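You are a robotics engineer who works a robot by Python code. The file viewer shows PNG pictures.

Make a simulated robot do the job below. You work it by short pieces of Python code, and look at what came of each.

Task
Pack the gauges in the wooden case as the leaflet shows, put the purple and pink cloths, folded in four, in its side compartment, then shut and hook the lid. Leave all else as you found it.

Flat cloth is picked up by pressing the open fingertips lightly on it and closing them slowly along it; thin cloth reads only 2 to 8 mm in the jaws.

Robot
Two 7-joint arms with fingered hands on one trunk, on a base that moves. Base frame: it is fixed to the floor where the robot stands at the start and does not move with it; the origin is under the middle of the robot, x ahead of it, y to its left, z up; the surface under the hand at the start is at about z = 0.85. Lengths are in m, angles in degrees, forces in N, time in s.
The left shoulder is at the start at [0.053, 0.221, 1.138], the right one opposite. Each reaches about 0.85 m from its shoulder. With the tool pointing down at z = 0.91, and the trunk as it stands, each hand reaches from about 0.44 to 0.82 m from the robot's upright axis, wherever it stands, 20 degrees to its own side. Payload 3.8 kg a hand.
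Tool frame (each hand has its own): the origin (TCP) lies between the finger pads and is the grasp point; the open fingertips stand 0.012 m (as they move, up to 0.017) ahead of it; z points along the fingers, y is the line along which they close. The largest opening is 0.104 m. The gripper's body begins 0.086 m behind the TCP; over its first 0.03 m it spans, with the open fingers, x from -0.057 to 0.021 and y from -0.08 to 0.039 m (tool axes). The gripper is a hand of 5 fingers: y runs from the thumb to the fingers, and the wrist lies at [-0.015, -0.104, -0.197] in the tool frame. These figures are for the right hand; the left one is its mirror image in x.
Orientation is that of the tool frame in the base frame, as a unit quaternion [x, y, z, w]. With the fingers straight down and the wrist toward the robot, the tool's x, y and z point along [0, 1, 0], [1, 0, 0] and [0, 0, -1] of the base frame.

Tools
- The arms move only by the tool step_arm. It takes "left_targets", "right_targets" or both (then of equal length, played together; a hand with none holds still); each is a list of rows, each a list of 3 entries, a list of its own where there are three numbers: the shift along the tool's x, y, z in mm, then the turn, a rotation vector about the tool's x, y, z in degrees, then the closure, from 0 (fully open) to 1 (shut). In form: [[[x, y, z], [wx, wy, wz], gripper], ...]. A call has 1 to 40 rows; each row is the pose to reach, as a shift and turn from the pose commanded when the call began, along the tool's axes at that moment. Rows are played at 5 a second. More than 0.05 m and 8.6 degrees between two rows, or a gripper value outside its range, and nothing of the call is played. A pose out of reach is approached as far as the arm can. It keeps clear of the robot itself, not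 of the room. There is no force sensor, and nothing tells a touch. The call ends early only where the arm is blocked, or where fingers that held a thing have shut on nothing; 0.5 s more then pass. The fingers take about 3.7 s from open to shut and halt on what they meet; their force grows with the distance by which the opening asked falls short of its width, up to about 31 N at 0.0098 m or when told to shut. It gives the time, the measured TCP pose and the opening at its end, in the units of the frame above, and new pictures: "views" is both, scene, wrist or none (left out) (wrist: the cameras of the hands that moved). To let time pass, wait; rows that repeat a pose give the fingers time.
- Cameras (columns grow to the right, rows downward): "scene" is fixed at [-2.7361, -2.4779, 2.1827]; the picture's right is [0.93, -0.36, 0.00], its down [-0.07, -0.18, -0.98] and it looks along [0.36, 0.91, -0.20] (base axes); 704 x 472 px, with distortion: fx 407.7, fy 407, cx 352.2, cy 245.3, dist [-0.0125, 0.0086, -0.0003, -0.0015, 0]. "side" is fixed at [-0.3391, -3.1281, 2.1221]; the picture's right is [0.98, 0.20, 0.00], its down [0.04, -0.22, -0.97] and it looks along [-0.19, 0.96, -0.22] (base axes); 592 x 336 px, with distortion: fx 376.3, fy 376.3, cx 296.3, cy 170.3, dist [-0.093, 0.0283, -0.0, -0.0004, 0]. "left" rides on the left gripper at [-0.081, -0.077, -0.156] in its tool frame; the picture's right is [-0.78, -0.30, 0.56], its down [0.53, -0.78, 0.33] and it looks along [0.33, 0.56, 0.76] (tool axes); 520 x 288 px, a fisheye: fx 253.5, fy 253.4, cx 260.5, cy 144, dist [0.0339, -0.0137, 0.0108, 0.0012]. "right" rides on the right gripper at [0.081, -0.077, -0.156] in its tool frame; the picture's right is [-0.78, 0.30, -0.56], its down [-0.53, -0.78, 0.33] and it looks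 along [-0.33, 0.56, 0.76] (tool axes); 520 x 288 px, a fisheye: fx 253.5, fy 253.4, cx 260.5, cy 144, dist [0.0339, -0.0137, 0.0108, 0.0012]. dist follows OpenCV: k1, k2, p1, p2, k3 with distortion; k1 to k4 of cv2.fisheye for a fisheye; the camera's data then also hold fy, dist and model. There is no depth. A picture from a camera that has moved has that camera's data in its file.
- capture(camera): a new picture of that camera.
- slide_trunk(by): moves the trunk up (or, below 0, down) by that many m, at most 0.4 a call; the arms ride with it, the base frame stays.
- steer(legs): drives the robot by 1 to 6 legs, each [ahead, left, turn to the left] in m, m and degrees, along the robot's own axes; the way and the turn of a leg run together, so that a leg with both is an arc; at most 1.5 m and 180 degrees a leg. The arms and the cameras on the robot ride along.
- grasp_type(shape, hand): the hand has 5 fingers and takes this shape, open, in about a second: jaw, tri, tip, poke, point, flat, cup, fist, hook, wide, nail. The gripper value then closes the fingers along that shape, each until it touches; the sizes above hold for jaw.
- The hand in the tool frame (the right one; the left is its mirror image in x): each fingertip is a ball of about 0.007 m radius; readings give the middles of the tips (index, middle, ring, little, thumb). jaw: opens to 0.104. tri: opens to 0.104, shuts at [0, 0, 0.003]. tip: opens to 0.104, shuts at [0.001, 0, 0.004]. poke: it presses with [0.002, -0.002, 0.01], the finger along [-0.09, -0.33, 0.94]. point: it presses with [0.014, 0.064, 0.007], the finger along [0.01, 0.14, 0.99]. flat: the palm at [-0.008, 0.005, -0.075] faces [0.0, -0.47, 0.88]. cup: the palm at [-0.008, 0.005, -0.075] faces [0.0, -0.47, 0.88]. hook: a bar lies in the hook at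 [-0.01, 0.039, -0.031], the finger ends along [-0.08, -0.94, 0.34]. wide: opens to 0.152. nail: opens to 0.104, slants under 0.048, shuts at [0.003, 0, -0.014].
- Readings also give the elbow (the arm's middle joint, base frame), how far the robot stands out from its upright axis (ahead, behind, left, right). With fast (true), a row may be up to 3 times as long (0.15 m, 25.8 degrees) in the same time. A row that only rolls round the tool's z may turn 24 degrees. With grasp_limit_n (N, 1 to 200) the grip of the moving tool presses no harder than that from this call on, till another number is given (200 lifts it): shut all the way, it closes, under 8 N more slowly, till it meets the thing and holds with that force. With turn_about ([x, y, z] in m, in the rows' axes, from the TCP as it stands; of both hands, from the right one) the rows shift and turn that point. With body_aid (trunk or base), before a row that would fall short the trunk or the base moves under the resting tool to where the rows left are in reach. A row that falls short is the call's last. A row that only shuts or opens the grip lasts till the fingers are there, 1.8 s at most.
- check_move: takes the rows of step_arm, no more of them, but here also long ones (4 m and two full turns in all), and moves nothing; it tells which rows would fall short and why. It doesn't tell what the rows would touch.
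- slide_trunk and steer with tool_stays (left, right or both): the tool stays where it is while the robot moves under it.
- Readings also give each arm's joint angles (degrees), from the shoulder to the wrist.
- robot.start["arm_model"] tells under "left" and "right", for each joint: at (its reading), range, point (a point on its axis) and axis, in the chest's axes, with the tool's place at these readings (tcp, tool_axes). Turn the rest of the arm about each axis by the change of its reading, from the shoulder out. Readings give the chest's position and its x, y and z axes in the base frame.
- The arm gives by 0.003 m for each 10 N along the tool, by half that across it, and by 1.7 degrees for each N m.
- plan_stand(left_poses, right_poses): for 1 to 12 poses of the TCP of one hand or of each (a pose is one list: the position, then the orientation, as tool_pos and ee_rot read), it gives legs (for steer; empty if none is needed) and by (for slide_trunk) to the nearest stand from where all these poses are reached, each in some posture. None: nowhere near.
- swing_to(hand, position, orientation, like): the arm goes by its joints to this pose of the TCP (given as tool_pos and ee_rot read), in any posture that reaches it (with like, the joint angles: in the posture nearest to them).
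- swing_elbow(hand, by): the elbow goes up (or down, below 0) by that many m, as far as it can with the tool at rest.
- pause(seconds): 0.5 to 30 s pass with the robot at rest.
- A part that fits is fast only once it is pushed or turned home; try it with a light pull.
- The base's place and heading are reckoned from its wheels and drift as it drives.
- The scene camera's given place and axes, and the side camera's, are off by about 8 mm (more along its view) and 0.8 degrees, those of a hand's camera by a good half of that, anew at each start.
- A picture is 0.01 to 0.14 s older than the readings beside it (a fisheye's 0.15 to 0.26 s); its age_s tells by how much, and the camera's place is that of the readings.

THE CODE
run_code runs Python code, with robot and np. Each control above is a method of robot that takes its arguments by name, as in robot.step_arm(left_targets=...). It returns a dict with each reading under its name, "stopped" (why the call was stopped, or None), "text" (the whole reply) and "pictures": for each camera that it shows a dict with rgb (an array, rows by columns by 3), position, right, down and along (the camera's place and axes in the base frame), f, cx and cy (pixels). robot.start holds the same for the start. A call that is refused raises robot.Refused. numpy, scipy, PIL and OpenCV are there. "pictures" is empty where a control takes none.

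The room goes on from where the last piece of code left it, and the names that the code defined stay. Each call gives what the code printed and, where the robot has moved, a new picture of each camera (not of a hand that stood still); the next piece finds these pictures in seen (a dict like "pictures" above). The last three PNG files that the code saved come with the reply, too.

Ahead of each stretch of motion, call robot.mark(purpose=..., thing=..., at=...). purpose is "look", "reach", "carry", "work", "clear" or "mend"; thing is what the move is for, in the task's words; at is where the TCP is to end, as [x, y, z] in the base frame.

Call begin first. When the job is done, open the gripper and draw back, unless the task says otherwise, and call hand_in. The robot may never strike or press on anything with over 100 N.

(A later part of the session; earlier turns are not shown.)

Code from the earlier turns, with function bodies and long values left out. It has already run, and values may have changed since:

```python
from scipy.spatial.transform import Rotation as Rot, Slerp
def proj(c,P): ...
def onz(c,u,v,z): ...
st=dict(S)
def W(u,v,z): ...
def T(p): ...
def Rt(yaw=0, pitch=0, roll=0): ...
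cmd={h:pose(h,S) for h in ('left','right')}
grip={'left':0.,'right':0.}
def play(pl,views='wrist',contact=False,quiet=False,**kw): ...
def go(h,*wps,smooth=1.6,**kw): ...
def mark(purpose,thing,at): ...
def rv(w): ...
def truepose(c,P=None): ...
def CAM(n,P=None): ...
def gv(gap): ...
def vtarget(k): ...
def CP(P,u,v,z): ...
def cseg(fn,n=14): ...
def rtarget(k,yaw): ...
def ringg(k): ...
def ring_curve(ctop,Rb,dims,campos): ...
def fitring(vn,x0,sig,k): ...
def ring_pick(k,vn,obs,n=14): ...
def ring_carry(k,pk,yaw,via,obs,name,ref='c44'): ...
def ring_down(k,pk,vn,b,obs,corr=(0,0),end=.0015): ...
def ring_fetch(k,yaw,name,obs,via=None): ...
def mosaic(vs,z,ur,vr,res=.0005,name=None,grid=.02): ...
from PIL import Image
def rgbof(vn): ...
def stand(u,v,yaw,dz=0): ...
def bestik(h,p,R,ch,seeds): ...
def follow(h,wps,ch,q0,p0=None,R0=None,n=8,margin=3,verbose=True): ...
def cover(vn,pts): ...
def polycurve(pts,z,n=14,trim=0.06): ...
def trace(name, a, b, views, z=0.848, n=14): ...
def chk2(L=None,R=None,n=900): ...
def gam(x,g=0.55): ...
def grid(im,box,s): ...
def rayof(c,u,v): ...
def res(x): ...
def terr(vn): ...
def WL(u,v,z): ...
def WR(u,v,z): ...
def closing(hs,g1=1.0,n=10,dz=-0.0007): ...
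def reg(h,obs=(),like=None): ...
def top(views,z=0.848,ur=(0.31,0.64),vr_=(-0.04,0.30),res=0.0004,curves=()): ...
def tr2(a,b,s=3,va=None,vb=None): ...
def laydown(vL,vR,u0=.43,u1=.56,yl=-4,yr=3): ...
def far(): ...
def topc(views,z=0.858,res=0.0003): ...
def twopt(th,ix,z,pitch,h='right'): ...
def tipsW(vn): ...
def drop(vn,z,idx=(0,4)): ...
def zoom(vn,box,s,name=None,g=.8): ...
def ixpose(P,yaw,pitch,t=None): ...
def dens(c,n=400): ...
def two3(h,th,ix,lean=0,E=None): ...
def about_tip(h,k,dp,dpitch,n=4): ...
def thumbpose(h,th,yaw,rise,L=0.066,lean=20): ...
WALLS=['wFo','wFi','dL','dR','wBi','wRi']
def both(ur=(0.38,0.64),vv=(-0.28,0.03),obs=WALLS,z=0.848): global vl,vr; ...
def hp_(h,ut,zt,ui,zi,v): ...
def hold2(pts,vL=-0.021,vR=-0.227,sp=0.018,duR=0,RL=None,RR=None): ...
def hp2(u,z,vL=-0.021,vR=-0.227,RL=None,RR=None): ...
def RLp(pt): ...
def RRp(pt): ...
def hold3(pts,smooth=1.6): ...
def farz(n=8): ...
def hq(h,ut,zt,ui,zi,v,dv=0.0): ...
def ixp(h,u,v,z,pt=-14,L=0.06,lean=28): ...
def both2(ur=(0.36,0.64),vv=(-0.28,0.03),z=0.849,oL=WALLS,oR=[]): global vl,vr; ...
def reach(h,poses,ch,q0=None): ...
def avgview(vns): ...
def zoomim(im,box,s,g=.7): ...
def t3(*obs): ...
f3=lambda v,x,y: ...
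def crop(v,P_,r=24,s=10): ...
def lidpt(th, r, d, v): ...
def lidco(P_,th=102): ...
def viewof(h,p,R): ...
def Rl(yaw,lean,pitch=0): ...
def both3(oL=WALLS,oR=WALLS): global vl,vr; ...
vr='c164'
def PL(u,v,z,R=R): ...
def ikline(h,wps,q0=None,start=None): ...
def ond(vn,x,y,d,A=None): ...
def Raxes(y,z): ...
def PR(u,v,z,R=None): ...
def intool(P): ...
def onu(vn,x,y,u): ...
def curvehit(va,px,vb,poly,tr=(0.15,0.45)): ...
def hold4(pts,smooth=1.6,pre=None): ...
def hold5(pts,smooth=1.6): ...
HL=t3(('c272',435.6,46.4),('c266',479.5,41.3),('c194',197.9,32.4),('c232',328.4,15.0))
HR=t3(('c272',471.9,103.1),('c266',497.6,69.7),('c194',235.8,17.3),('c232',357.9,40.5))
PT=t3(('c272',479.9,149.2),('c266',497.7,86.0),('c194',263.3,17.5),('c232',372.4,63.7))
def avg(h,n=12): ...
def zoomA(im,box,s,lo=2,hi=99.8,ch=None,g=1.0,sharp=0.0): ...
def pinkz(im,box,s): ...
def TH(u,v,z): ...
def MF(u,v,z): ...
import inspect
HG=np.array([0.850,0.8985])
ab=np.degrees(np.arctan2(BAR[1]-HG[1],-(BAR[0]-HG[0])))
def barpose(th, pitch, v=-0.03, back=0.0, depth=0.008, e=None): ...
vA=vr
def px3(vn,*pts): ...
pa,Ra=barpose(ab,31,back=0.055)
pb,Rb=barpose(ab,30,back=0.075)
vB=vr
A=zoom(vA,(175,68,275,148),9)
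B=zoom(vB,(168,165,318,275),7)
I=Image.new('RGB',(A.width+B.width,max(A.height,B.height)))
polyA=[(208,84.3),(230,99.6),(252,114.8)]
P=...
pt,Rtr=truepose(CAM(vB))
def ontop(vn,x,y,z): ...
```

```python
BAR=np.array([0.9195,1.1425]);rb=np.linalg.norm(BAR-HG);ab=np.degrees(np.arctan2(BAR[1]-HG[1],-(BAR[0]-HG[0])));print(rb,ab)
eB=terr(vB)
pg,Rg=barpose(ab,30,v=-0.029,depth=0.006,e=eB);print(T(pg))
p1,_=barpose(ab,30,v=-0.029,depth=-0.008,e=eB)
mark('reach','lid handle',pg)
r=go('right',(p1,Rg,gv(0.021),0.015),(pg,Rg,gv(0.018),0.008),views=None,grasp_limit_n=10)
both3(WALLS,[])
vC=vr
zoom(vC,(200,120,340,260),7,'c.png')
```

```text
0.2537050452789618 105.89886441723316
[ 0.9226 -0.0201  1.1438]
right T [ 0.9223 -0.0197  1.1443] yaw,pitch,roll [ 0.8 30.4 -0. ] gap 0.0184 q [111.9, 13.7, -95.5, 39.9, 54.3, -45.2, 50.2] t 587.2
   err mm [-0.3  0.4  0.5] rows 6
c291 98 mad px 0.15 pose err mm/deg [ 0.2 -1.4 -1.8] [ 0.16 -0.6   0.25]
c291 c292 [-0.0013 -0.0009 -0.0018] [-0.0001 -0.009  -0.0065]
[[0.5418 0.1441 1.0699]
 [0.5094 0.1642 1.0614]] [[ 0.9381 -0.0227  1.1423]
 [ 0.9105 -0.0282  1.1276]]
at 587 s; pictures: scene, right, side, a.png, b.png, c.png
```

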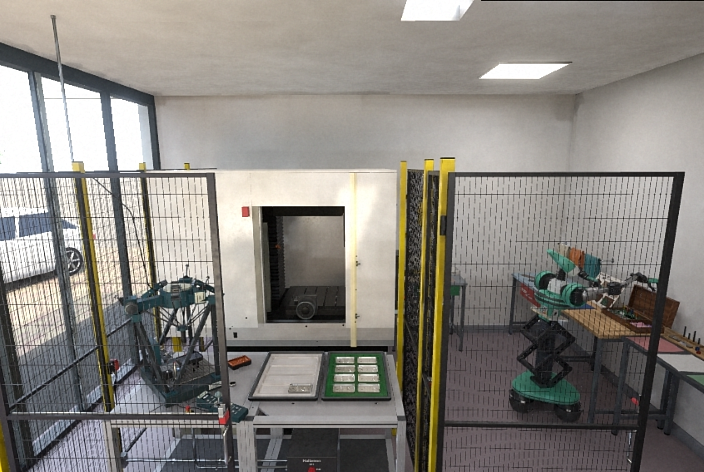

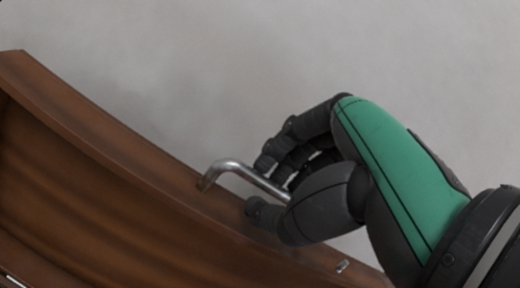

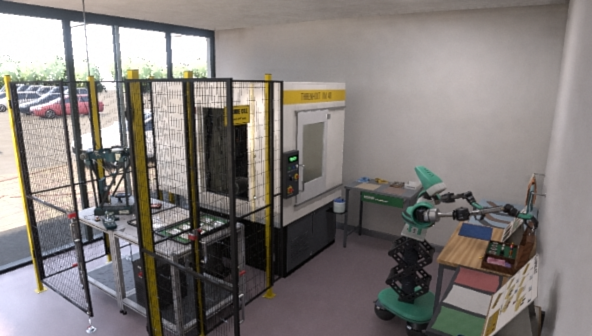

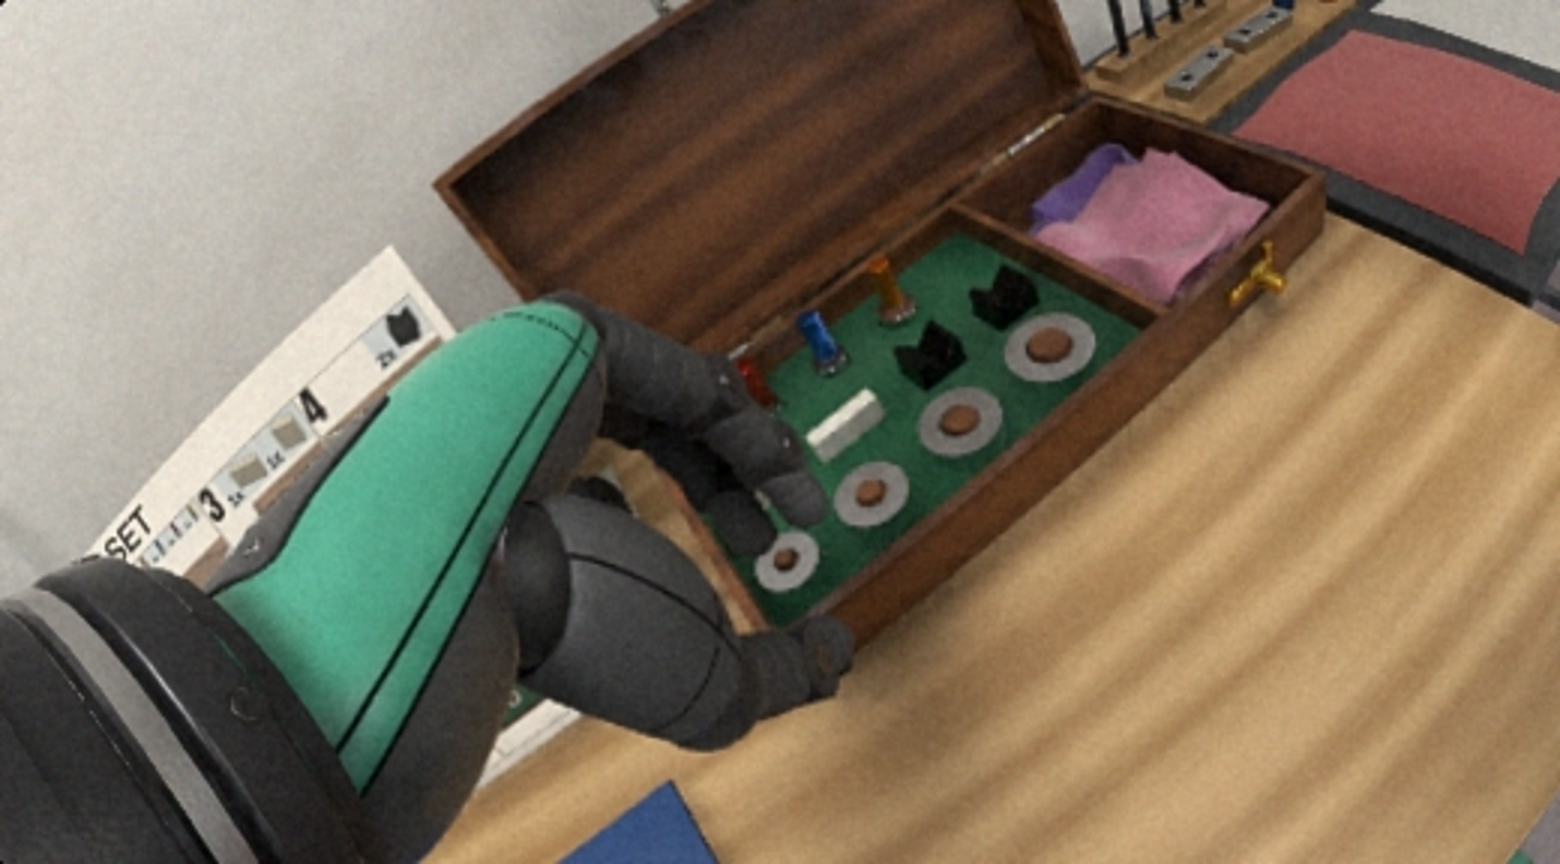

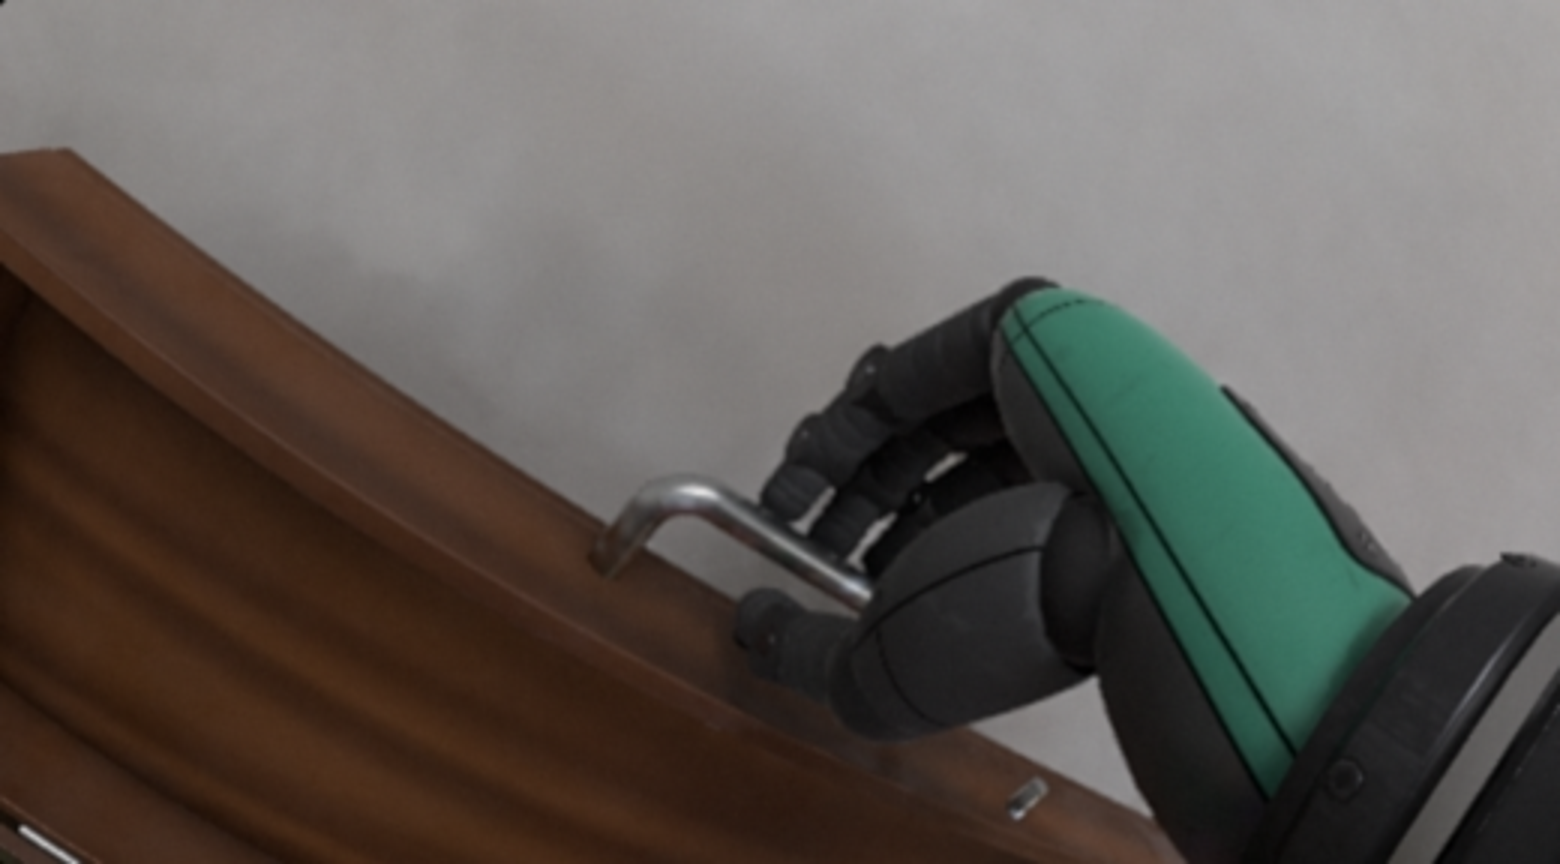

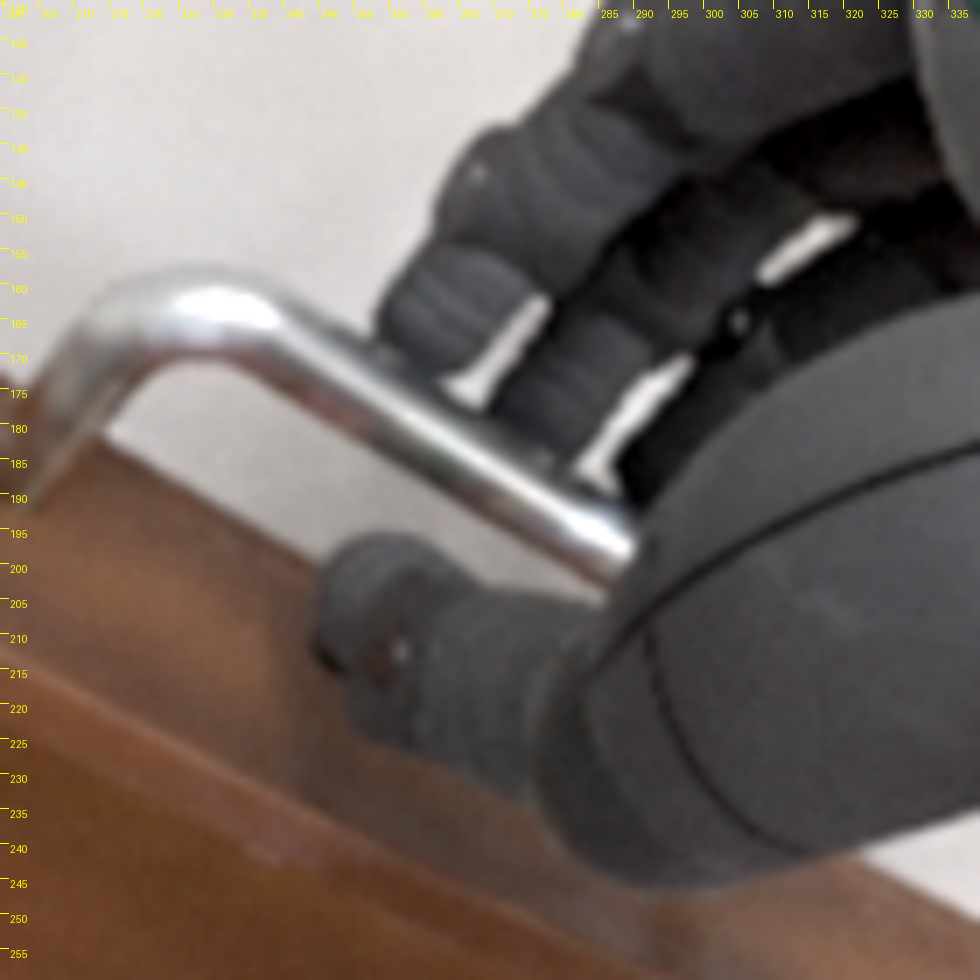

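```python
pt,Rtr=truepose(CAM(vC))
polyB=[(205,181.5),(225,193),(243,203)]
polyC=[(238,168.8),(260,181.5),(288,197.7)]
for px in [(245,172.8),(260,181.5),(275,190.2)]:
    P,e=curvehit(vC,px,vB,polyB,(0.12,0.3));print(P,e,intool(P))
    P,e=curvehit(vC,px,vA,polyA,(0.12,0.3));print('  A',P,e,intool(P))
print('L foot',t3(f3(vB,538,590),f3(vC,605,562)))
print('corner',t3(f3(vB,91,246),f3(vC,69,149)),t3(f3(vA,226,39),f3(vB,91,246),f3(vC,69,149)))
print('pin tip',t3(f3(vB,919,790),f3(vC,1039,786)),'pin base',t3(f3(vB,900,806),f3(vC,1016,812)))
print(st['right_fingertips'])
```

```text
[ 0.9285 -0.0127  1.1354] 0.2 [16.   4.1  5.3]
  A [ 0.9114 -0.005   1.1459] 1.4 [ 23.6  -5.4 -12.4]
[ 0.9275 -0.0262  1.1364] 0.1 [2.5 3.8 3.9]
  A [ 0.8954 -0.0088  1.1561] 0.1 [ 19.9 -14.  -29.3]
[ 0.9256 -0.0398  1.1379] 0.1 [-11.2   3.1   1.6]
  A [ 0.8965 -0.0211  1.1557] 0.0 [  7.6 -13.2 -28.5]
L foot (array([0.9369, 0.0032, 1.0962]), np.float64(0.3))
corner (array([0.9363, 0.1885, 1.1115]), np.float64(1.5)) (array([0.9353, 0.1876, 1.1123]), np.float64(1.6))
pin tip (array([ 0.8998, -0.135 ,  1.126 ]), np.float64(0.0)) pin base (array([ 0.8967, -0.1343,  1.1166]), np.float64(1.2))
[[0.0061, 0.0159, 0.0042], [-0.011, 0.0158, 0.0032], [-0.0277, 0.0169, 0.0001], [-0.0438, 0.0187, -0.0122], [0.0003, -0.0153, 0.0028]]
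at 587 s; pictures: none, as the robot has not moved
```

```python
p2=cmd['right'][0]+Rg[:,2]*0.003
r=play({'right':[(cmd['right'][0]+Rg[:,2]*0.001,Rg,gv(0.014)),(p2,Rg,gv(0.008)),(p2,Rg,1.0)]},views=None,contact=True,grasp_limit_n=10)
both3(WALLS,[])
vD=vr
zoom(vD,(200,120,340,260),7,'c.png');print(st['right_fingertips'])
```

```text
right T [ 0.9247 -0.0198  1.1414] yaw,pitch,roll [ 0.5 29.9 -0.2] gap 0.0022 q [111.6, 12.3, -95.2, 37.5, 55.0, -45.3, 49.1] t 588.8
   err mm [ 0.9 -0.2 -0.3] rows 3
c293 98 mad px 0.14 pose err mm/deg [-0.  -1.4 -1.8] [ 0.16 -0.58  0.23]
c293 c294 [-0.0015 -0.0009 -0.0018] [-0.0001 -0.009  -0.0065]
[[0.542  0.1442 1.0697]
 [0.5096 0.1643 1.0612]] [[ 0.934  -0.0229  1.1359]
 [ 0.9193 -0.0284  1.1301]]
[[0.006, 0.0085, 0.0038], [-0.0112, 0.0079, 0.0031], [-0.0278, 0.0122, 0.0], [-0.0426, 0.0065, -0.0128], [0.0003, -0.007, 0.0015]]
at 589 s; pictures: scene, right, side, a.png, b.png, c.png
```

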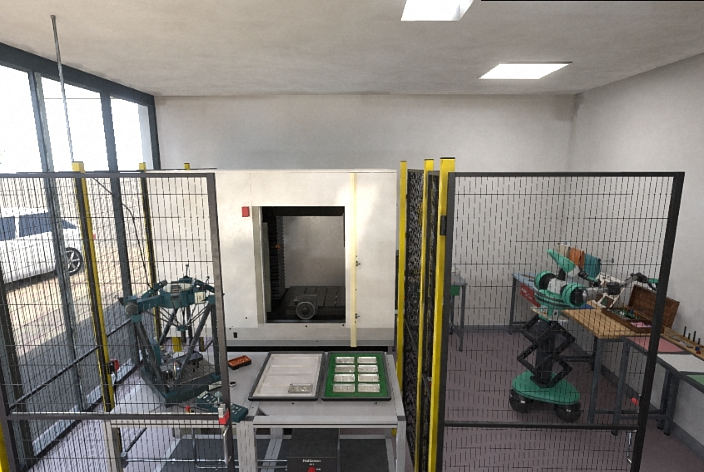

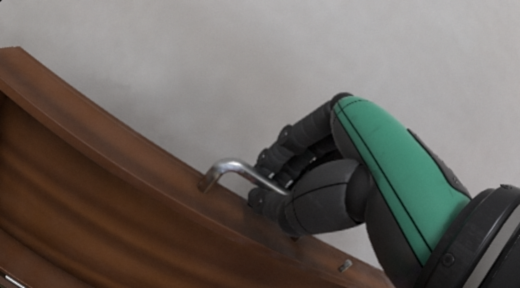

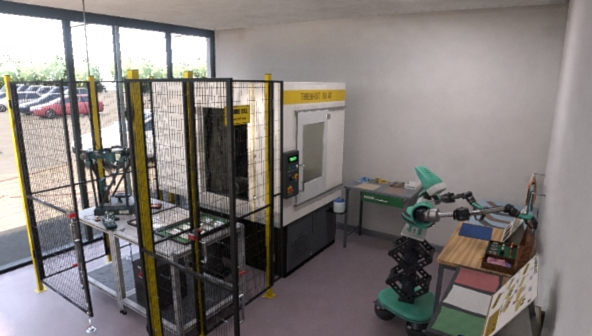

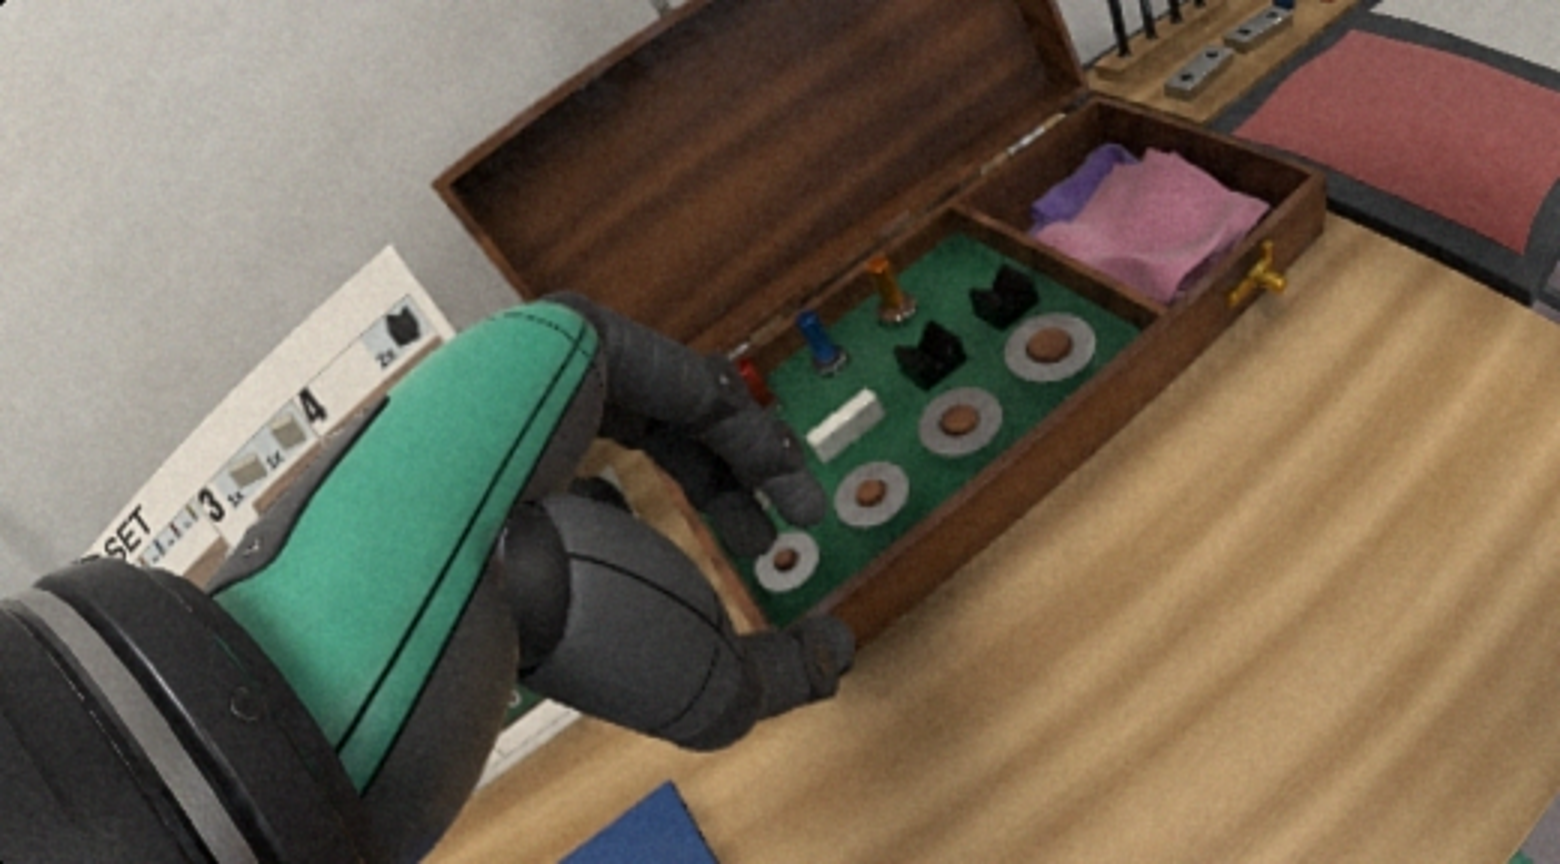

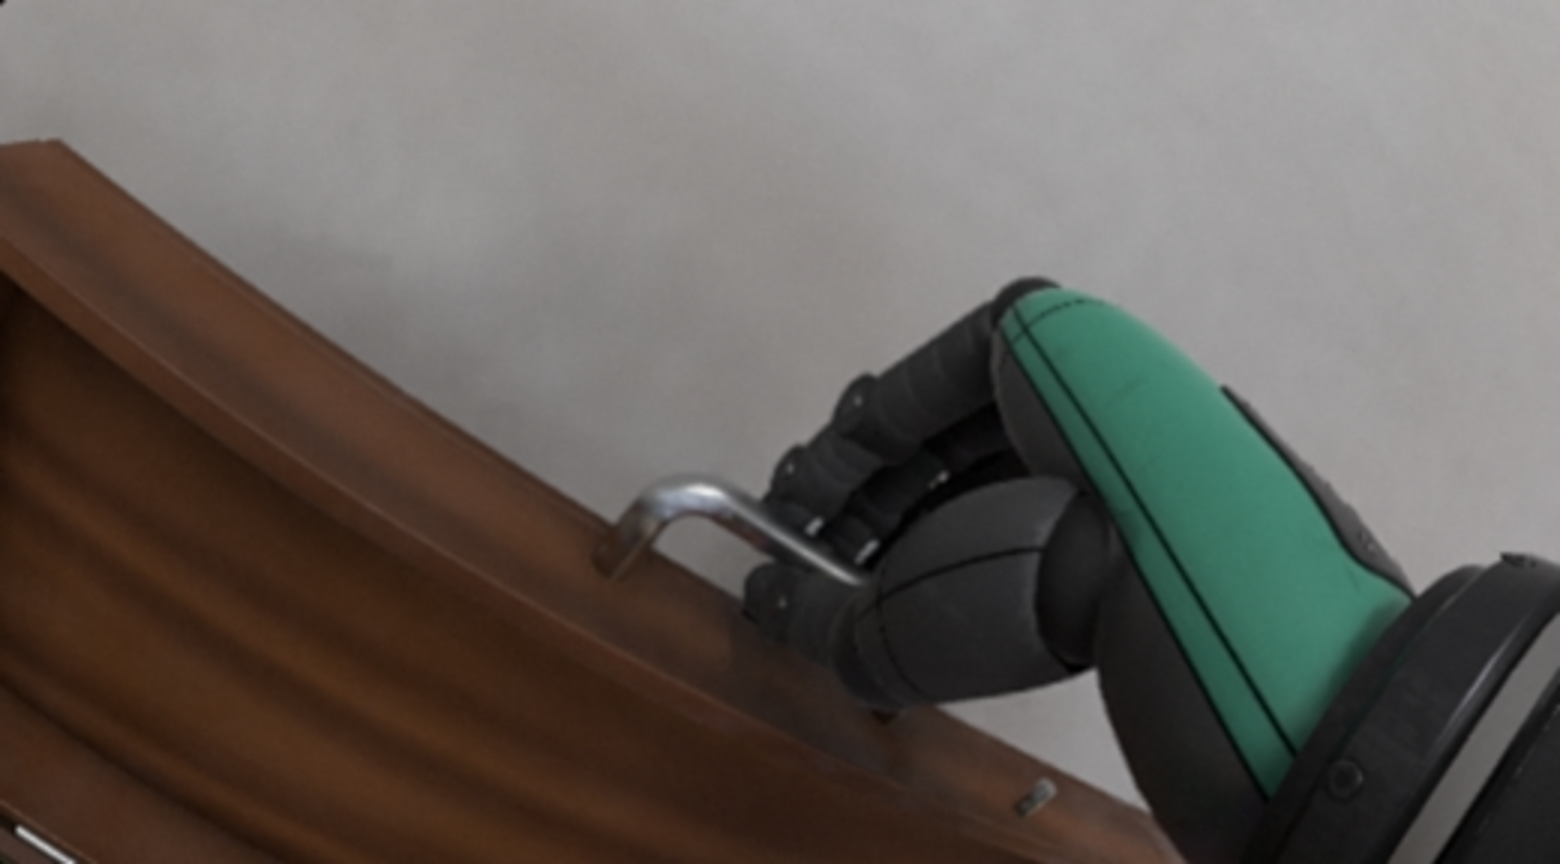

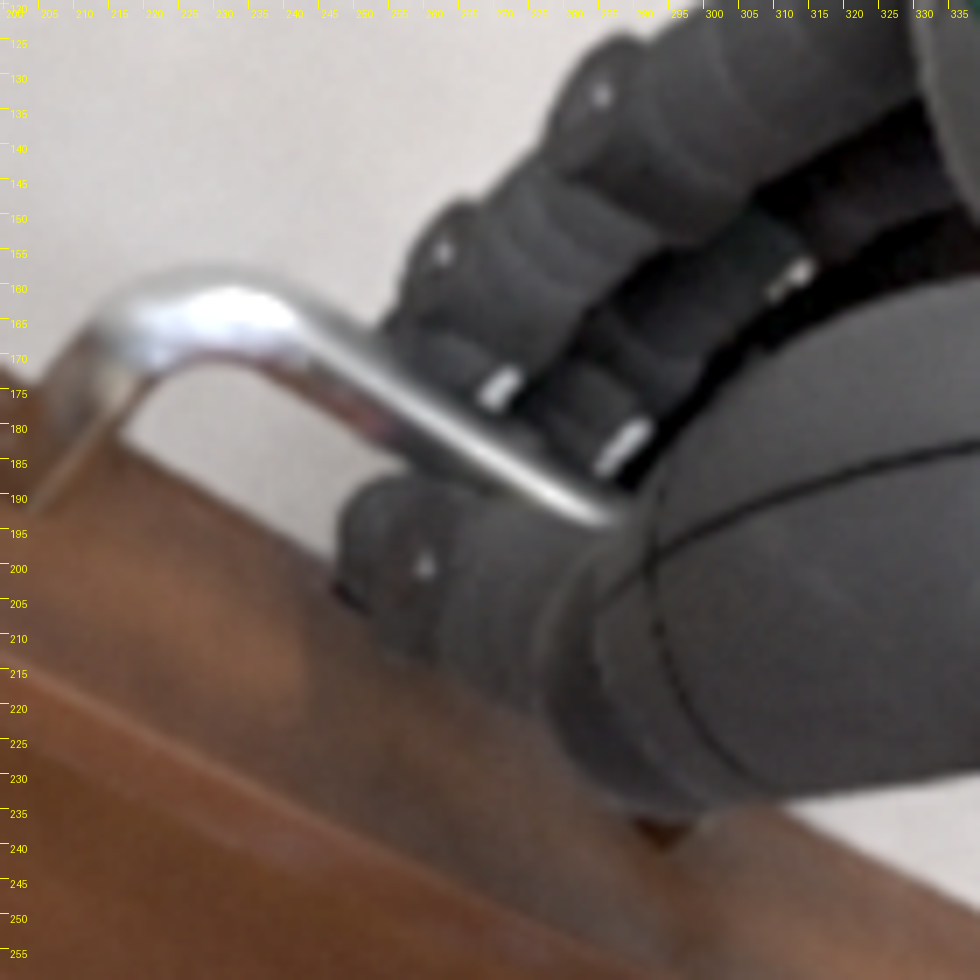

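```python
bt=np.array([0,-0.001,-0.008])
p0,R0=cmd['right'];b0=T(p0+R0@bt)+eB;print(b0)
rb0=np.linalg.norm(b0[[0,2]]-HG);ab0=np.degrees(np.arctan2(b0[2]-HG[1],-(b0[0]-HG[0])));print(rb0,ab0)
eC=np.array([-0.002,-0.008,-0.005]);AE=5.6
def arcpose(a,dr=0.0):
    s=(ab0-a)/(ab0-AE);e=eB+(eC-eB)*s;rr=rb0+dr;R=Rt(0.7,30+28*s,0);t=np.radians(a)
    b=np.array([HG[0]-rr*np.cos(t),b0[1]+0.0108*(rr*np.cos(t)-rb0*np.cos(np.radians(ab0))),HG[1]+rr*np.sin(t)])
    return W(*(b-e))-R@bt,R
def arcrows(a0,a1,n,dr0=0,dr1=0):
    out=[]
    for j in range(1,n+1):
        x=j/n;x=0.55*x+0.45*(1-np.cos(np.pi*x))/2
        p,R=arcpose(a0+(a1-a0)*x,dr0+(dr1-dr0)*x);out.append((p,R,1.0))
    return out
rows=arcrows(ab0,72,9)
pL0,RL0=cmd['left'];pL1=pL0+W(-0.02,0.06,0);RL1=Rt(-21,14,-14)
sl=Slerp([0,1],Rot.from_matrix([RL0,RL1]))
rowsL=[(pL0+(pL1-pL0)*x,sl(x).as_matrix(),grip['left']) for x in (1-np.cos(np.pi*np.arange(1,10)/9))/2]
print(ikline('left',[(pL1,RL1)]))
print([np.round(T(p),3).tolist() for p,R,g in rows])
mark('work','lid',arcpose(AE)[0])
r=play({'right':rows,'left':rowsL},views=None,contact=True)
both3(WALLS,[])
zoom(vr,(200,120,340,260),7,'c.png');print(st['right_fingertips'])
```

```text
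[ 0.9189 -0.0286  1.1416]
0.25268471857631575 105.81349917013942
(np.float64(0.0), [77, 76, -51, 130, 88, -55, 29])
[[0.913, -0.02, 1.145], [0.899, -0.019, 1.148], [0.881, -0.019, 1.15], [0.861, -0.019, 1.151], [0.841, -0.019, 1.151], [0.821, -0.019, 1.149], [0.803, -0.019, 1.146], [0.789, -0.018, 1.142], [0.779, -0.018, 1.139]]
right T [ 0.7785 -0.019   1.1392] yaw,pitch,roll [ 0.3 39.3 -0.1] gap 0.0 q [118.8, 39.2, -100.9, 99.1, 30.5, -66.9, 84.2] t 591.0
   err mm [ 0.  -0.6 -0.1] rows 9
left T [0.5088 0.2194 1.0698] yaw,pitch,roll [-20.5  13.9 -14.2] gap 0.0227 q [76.0, 76.2, -49.3, 130.3, 87.9, -56.0, 29.9] t 591.0
   err mm [-0.  -0.5 -0.3] rows 9
c295 98 mad px 0.22 pose err mm/deg [ 0.5 -2.2 -2.1] [ 0.37 -0.56  0.12]
c295 c296 [-0.0007 -0.0016 -0.0021] [-0.0001 -0.0084 -0.0065]
[[0.5214 0.202  1.0699]
 [0.4905 0.2239 1.0602]] [[ 0.7869 -0.0226  1.1332]
 [ 0.7739 -0.0291  1.1259]]
[[0.0049, 0.0068, 0.005], [-0.0114, 0.0079, 0.0032], [-0.028, 0.0116, -0.0014], [-0.0426, 0.0065, -0.0128], [-0.0018, -0.0078, 0.0024]]
at 591 s; pictures: scene, right, left, side, a.png, b.png, c.png
```

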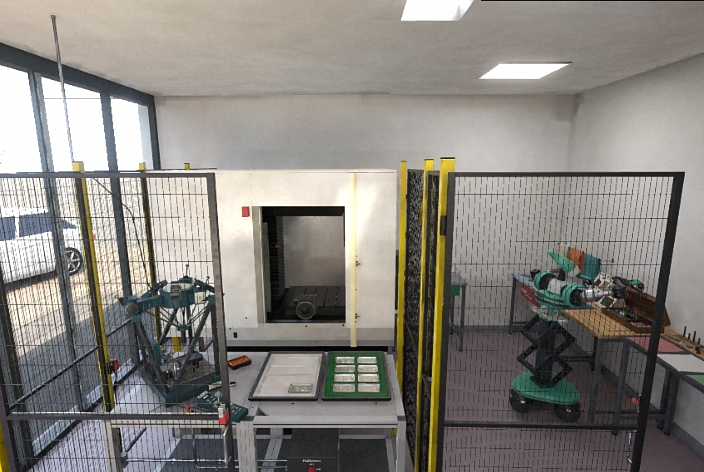

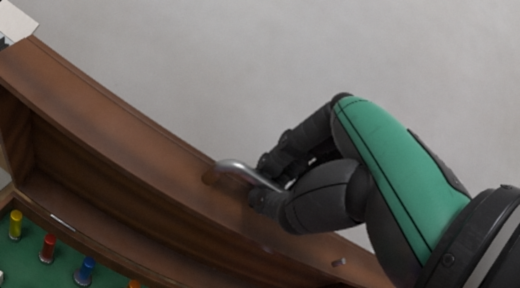

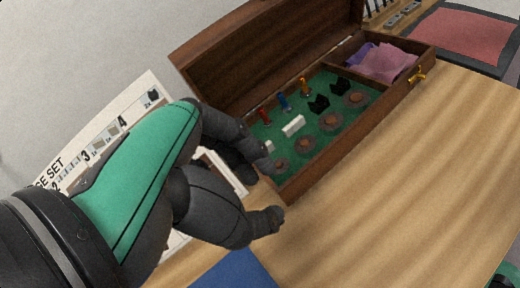

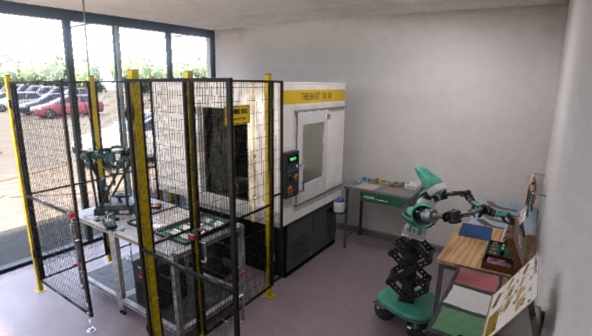

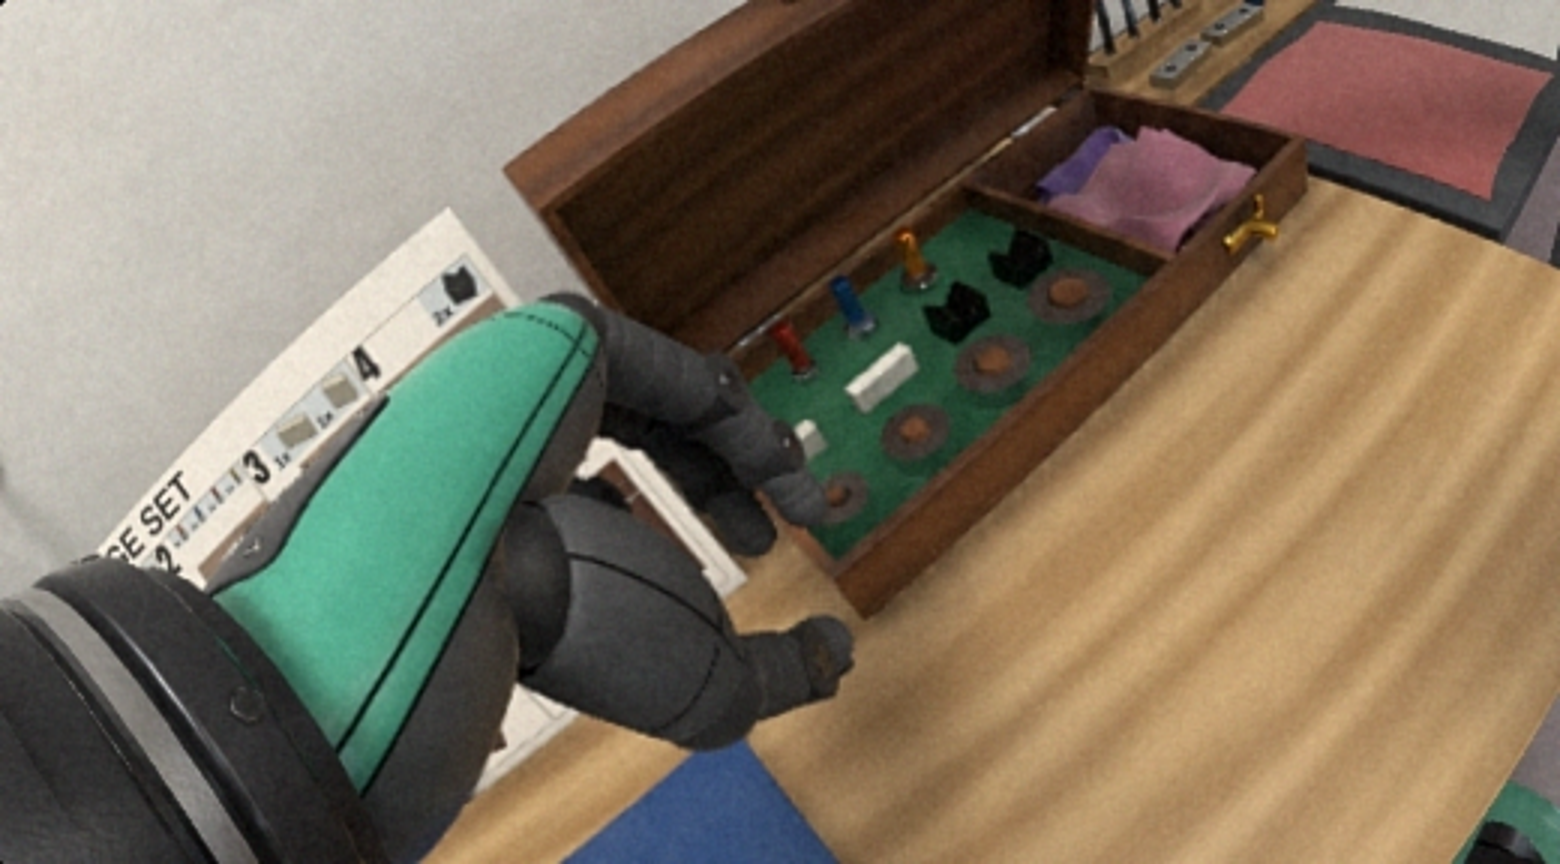

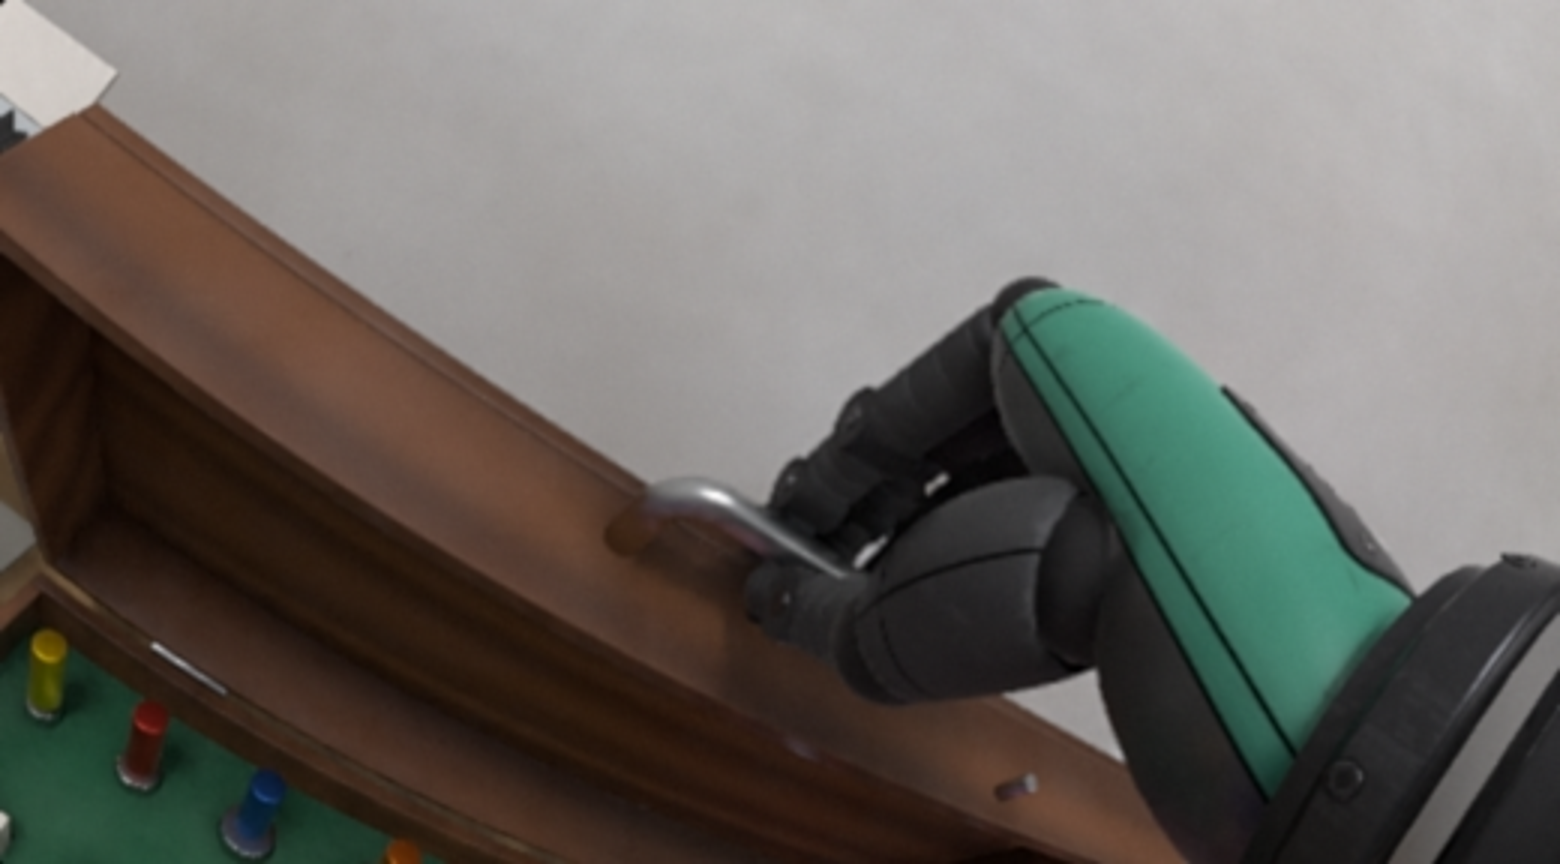

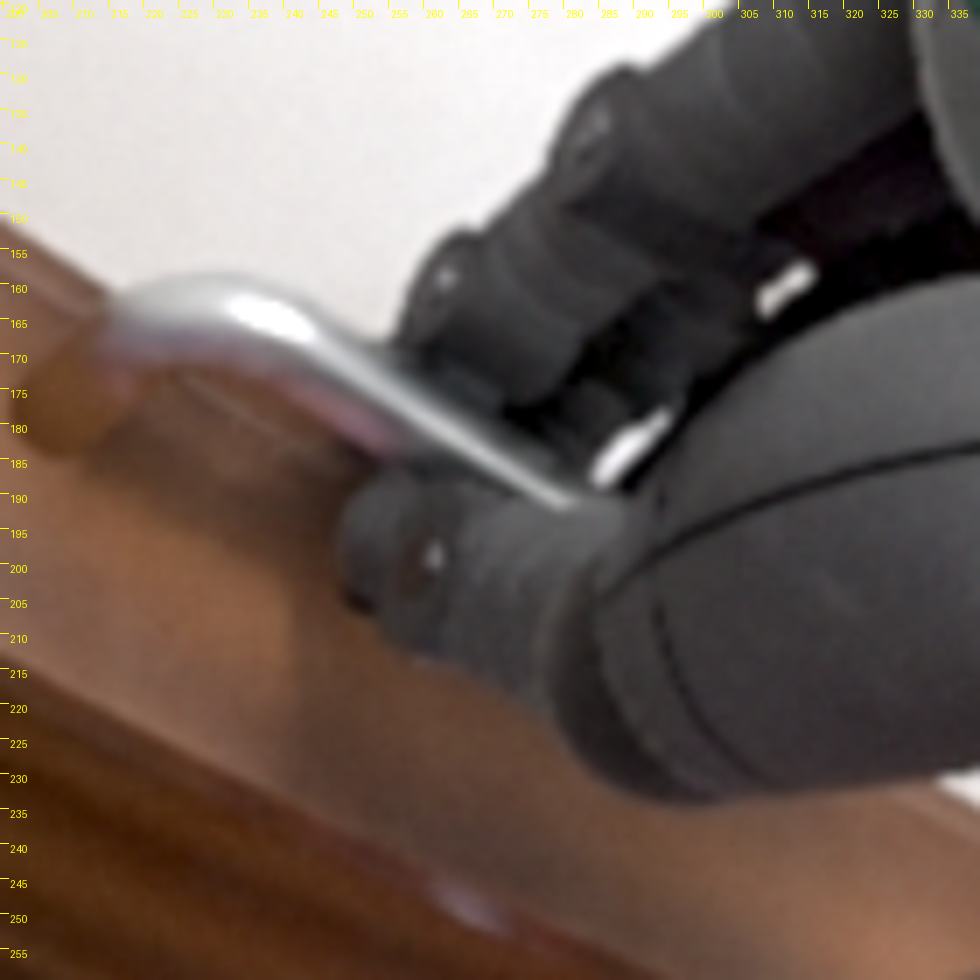

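```python
rows=arcrows(72,24,12)
r=play({'right':rows},views=None,contact=True)
both3(WALLS,[])
zoom(vr,(200,120,340,260),7,'c.png');print(st['right_fingertips'],T(st['right_elbow']))
```

```text
right T [ 0.6283 -0.0171  1.004 ] yaw,pitch,roll [ 0.2 52.4 -0.1] gap 0.0 q [106.5, 42.7, -117.2, 131.6, -7.3, -96.5, 110.2] t 593.9
   err mm [0.6 0.1 1.5] rows 12
c297 73 mad px 0.34 pose err mm/deg [ 1.2 -2.1 -1.9] [ 0.47 -0.54  0.13]
c297 c298 [-0.0001 -0.0016 -0.0019] [-0.0001 -0.0078 -0.0065]
[[0.5219 0.2013 1.0703]
 [0.4911 0.2233 1.0608]] [[ 0.6351 -0.0188  0.9998]
 [ 0.6259 -0.0256  0.9895]]
[[0.0062, 0.0059, 0.0039], [-0.0104, 0.0054, 0.0036], [-0.028, 0.0116, -0.0014], [-0.0435, 0.0067, -0.0121], [-0.0008, -0.0078, 0.003]] [ 0.4173 -0.3392  1.16  ]
at 594 s; pictures: scene, right, side, a.png, b.png, c.png
```

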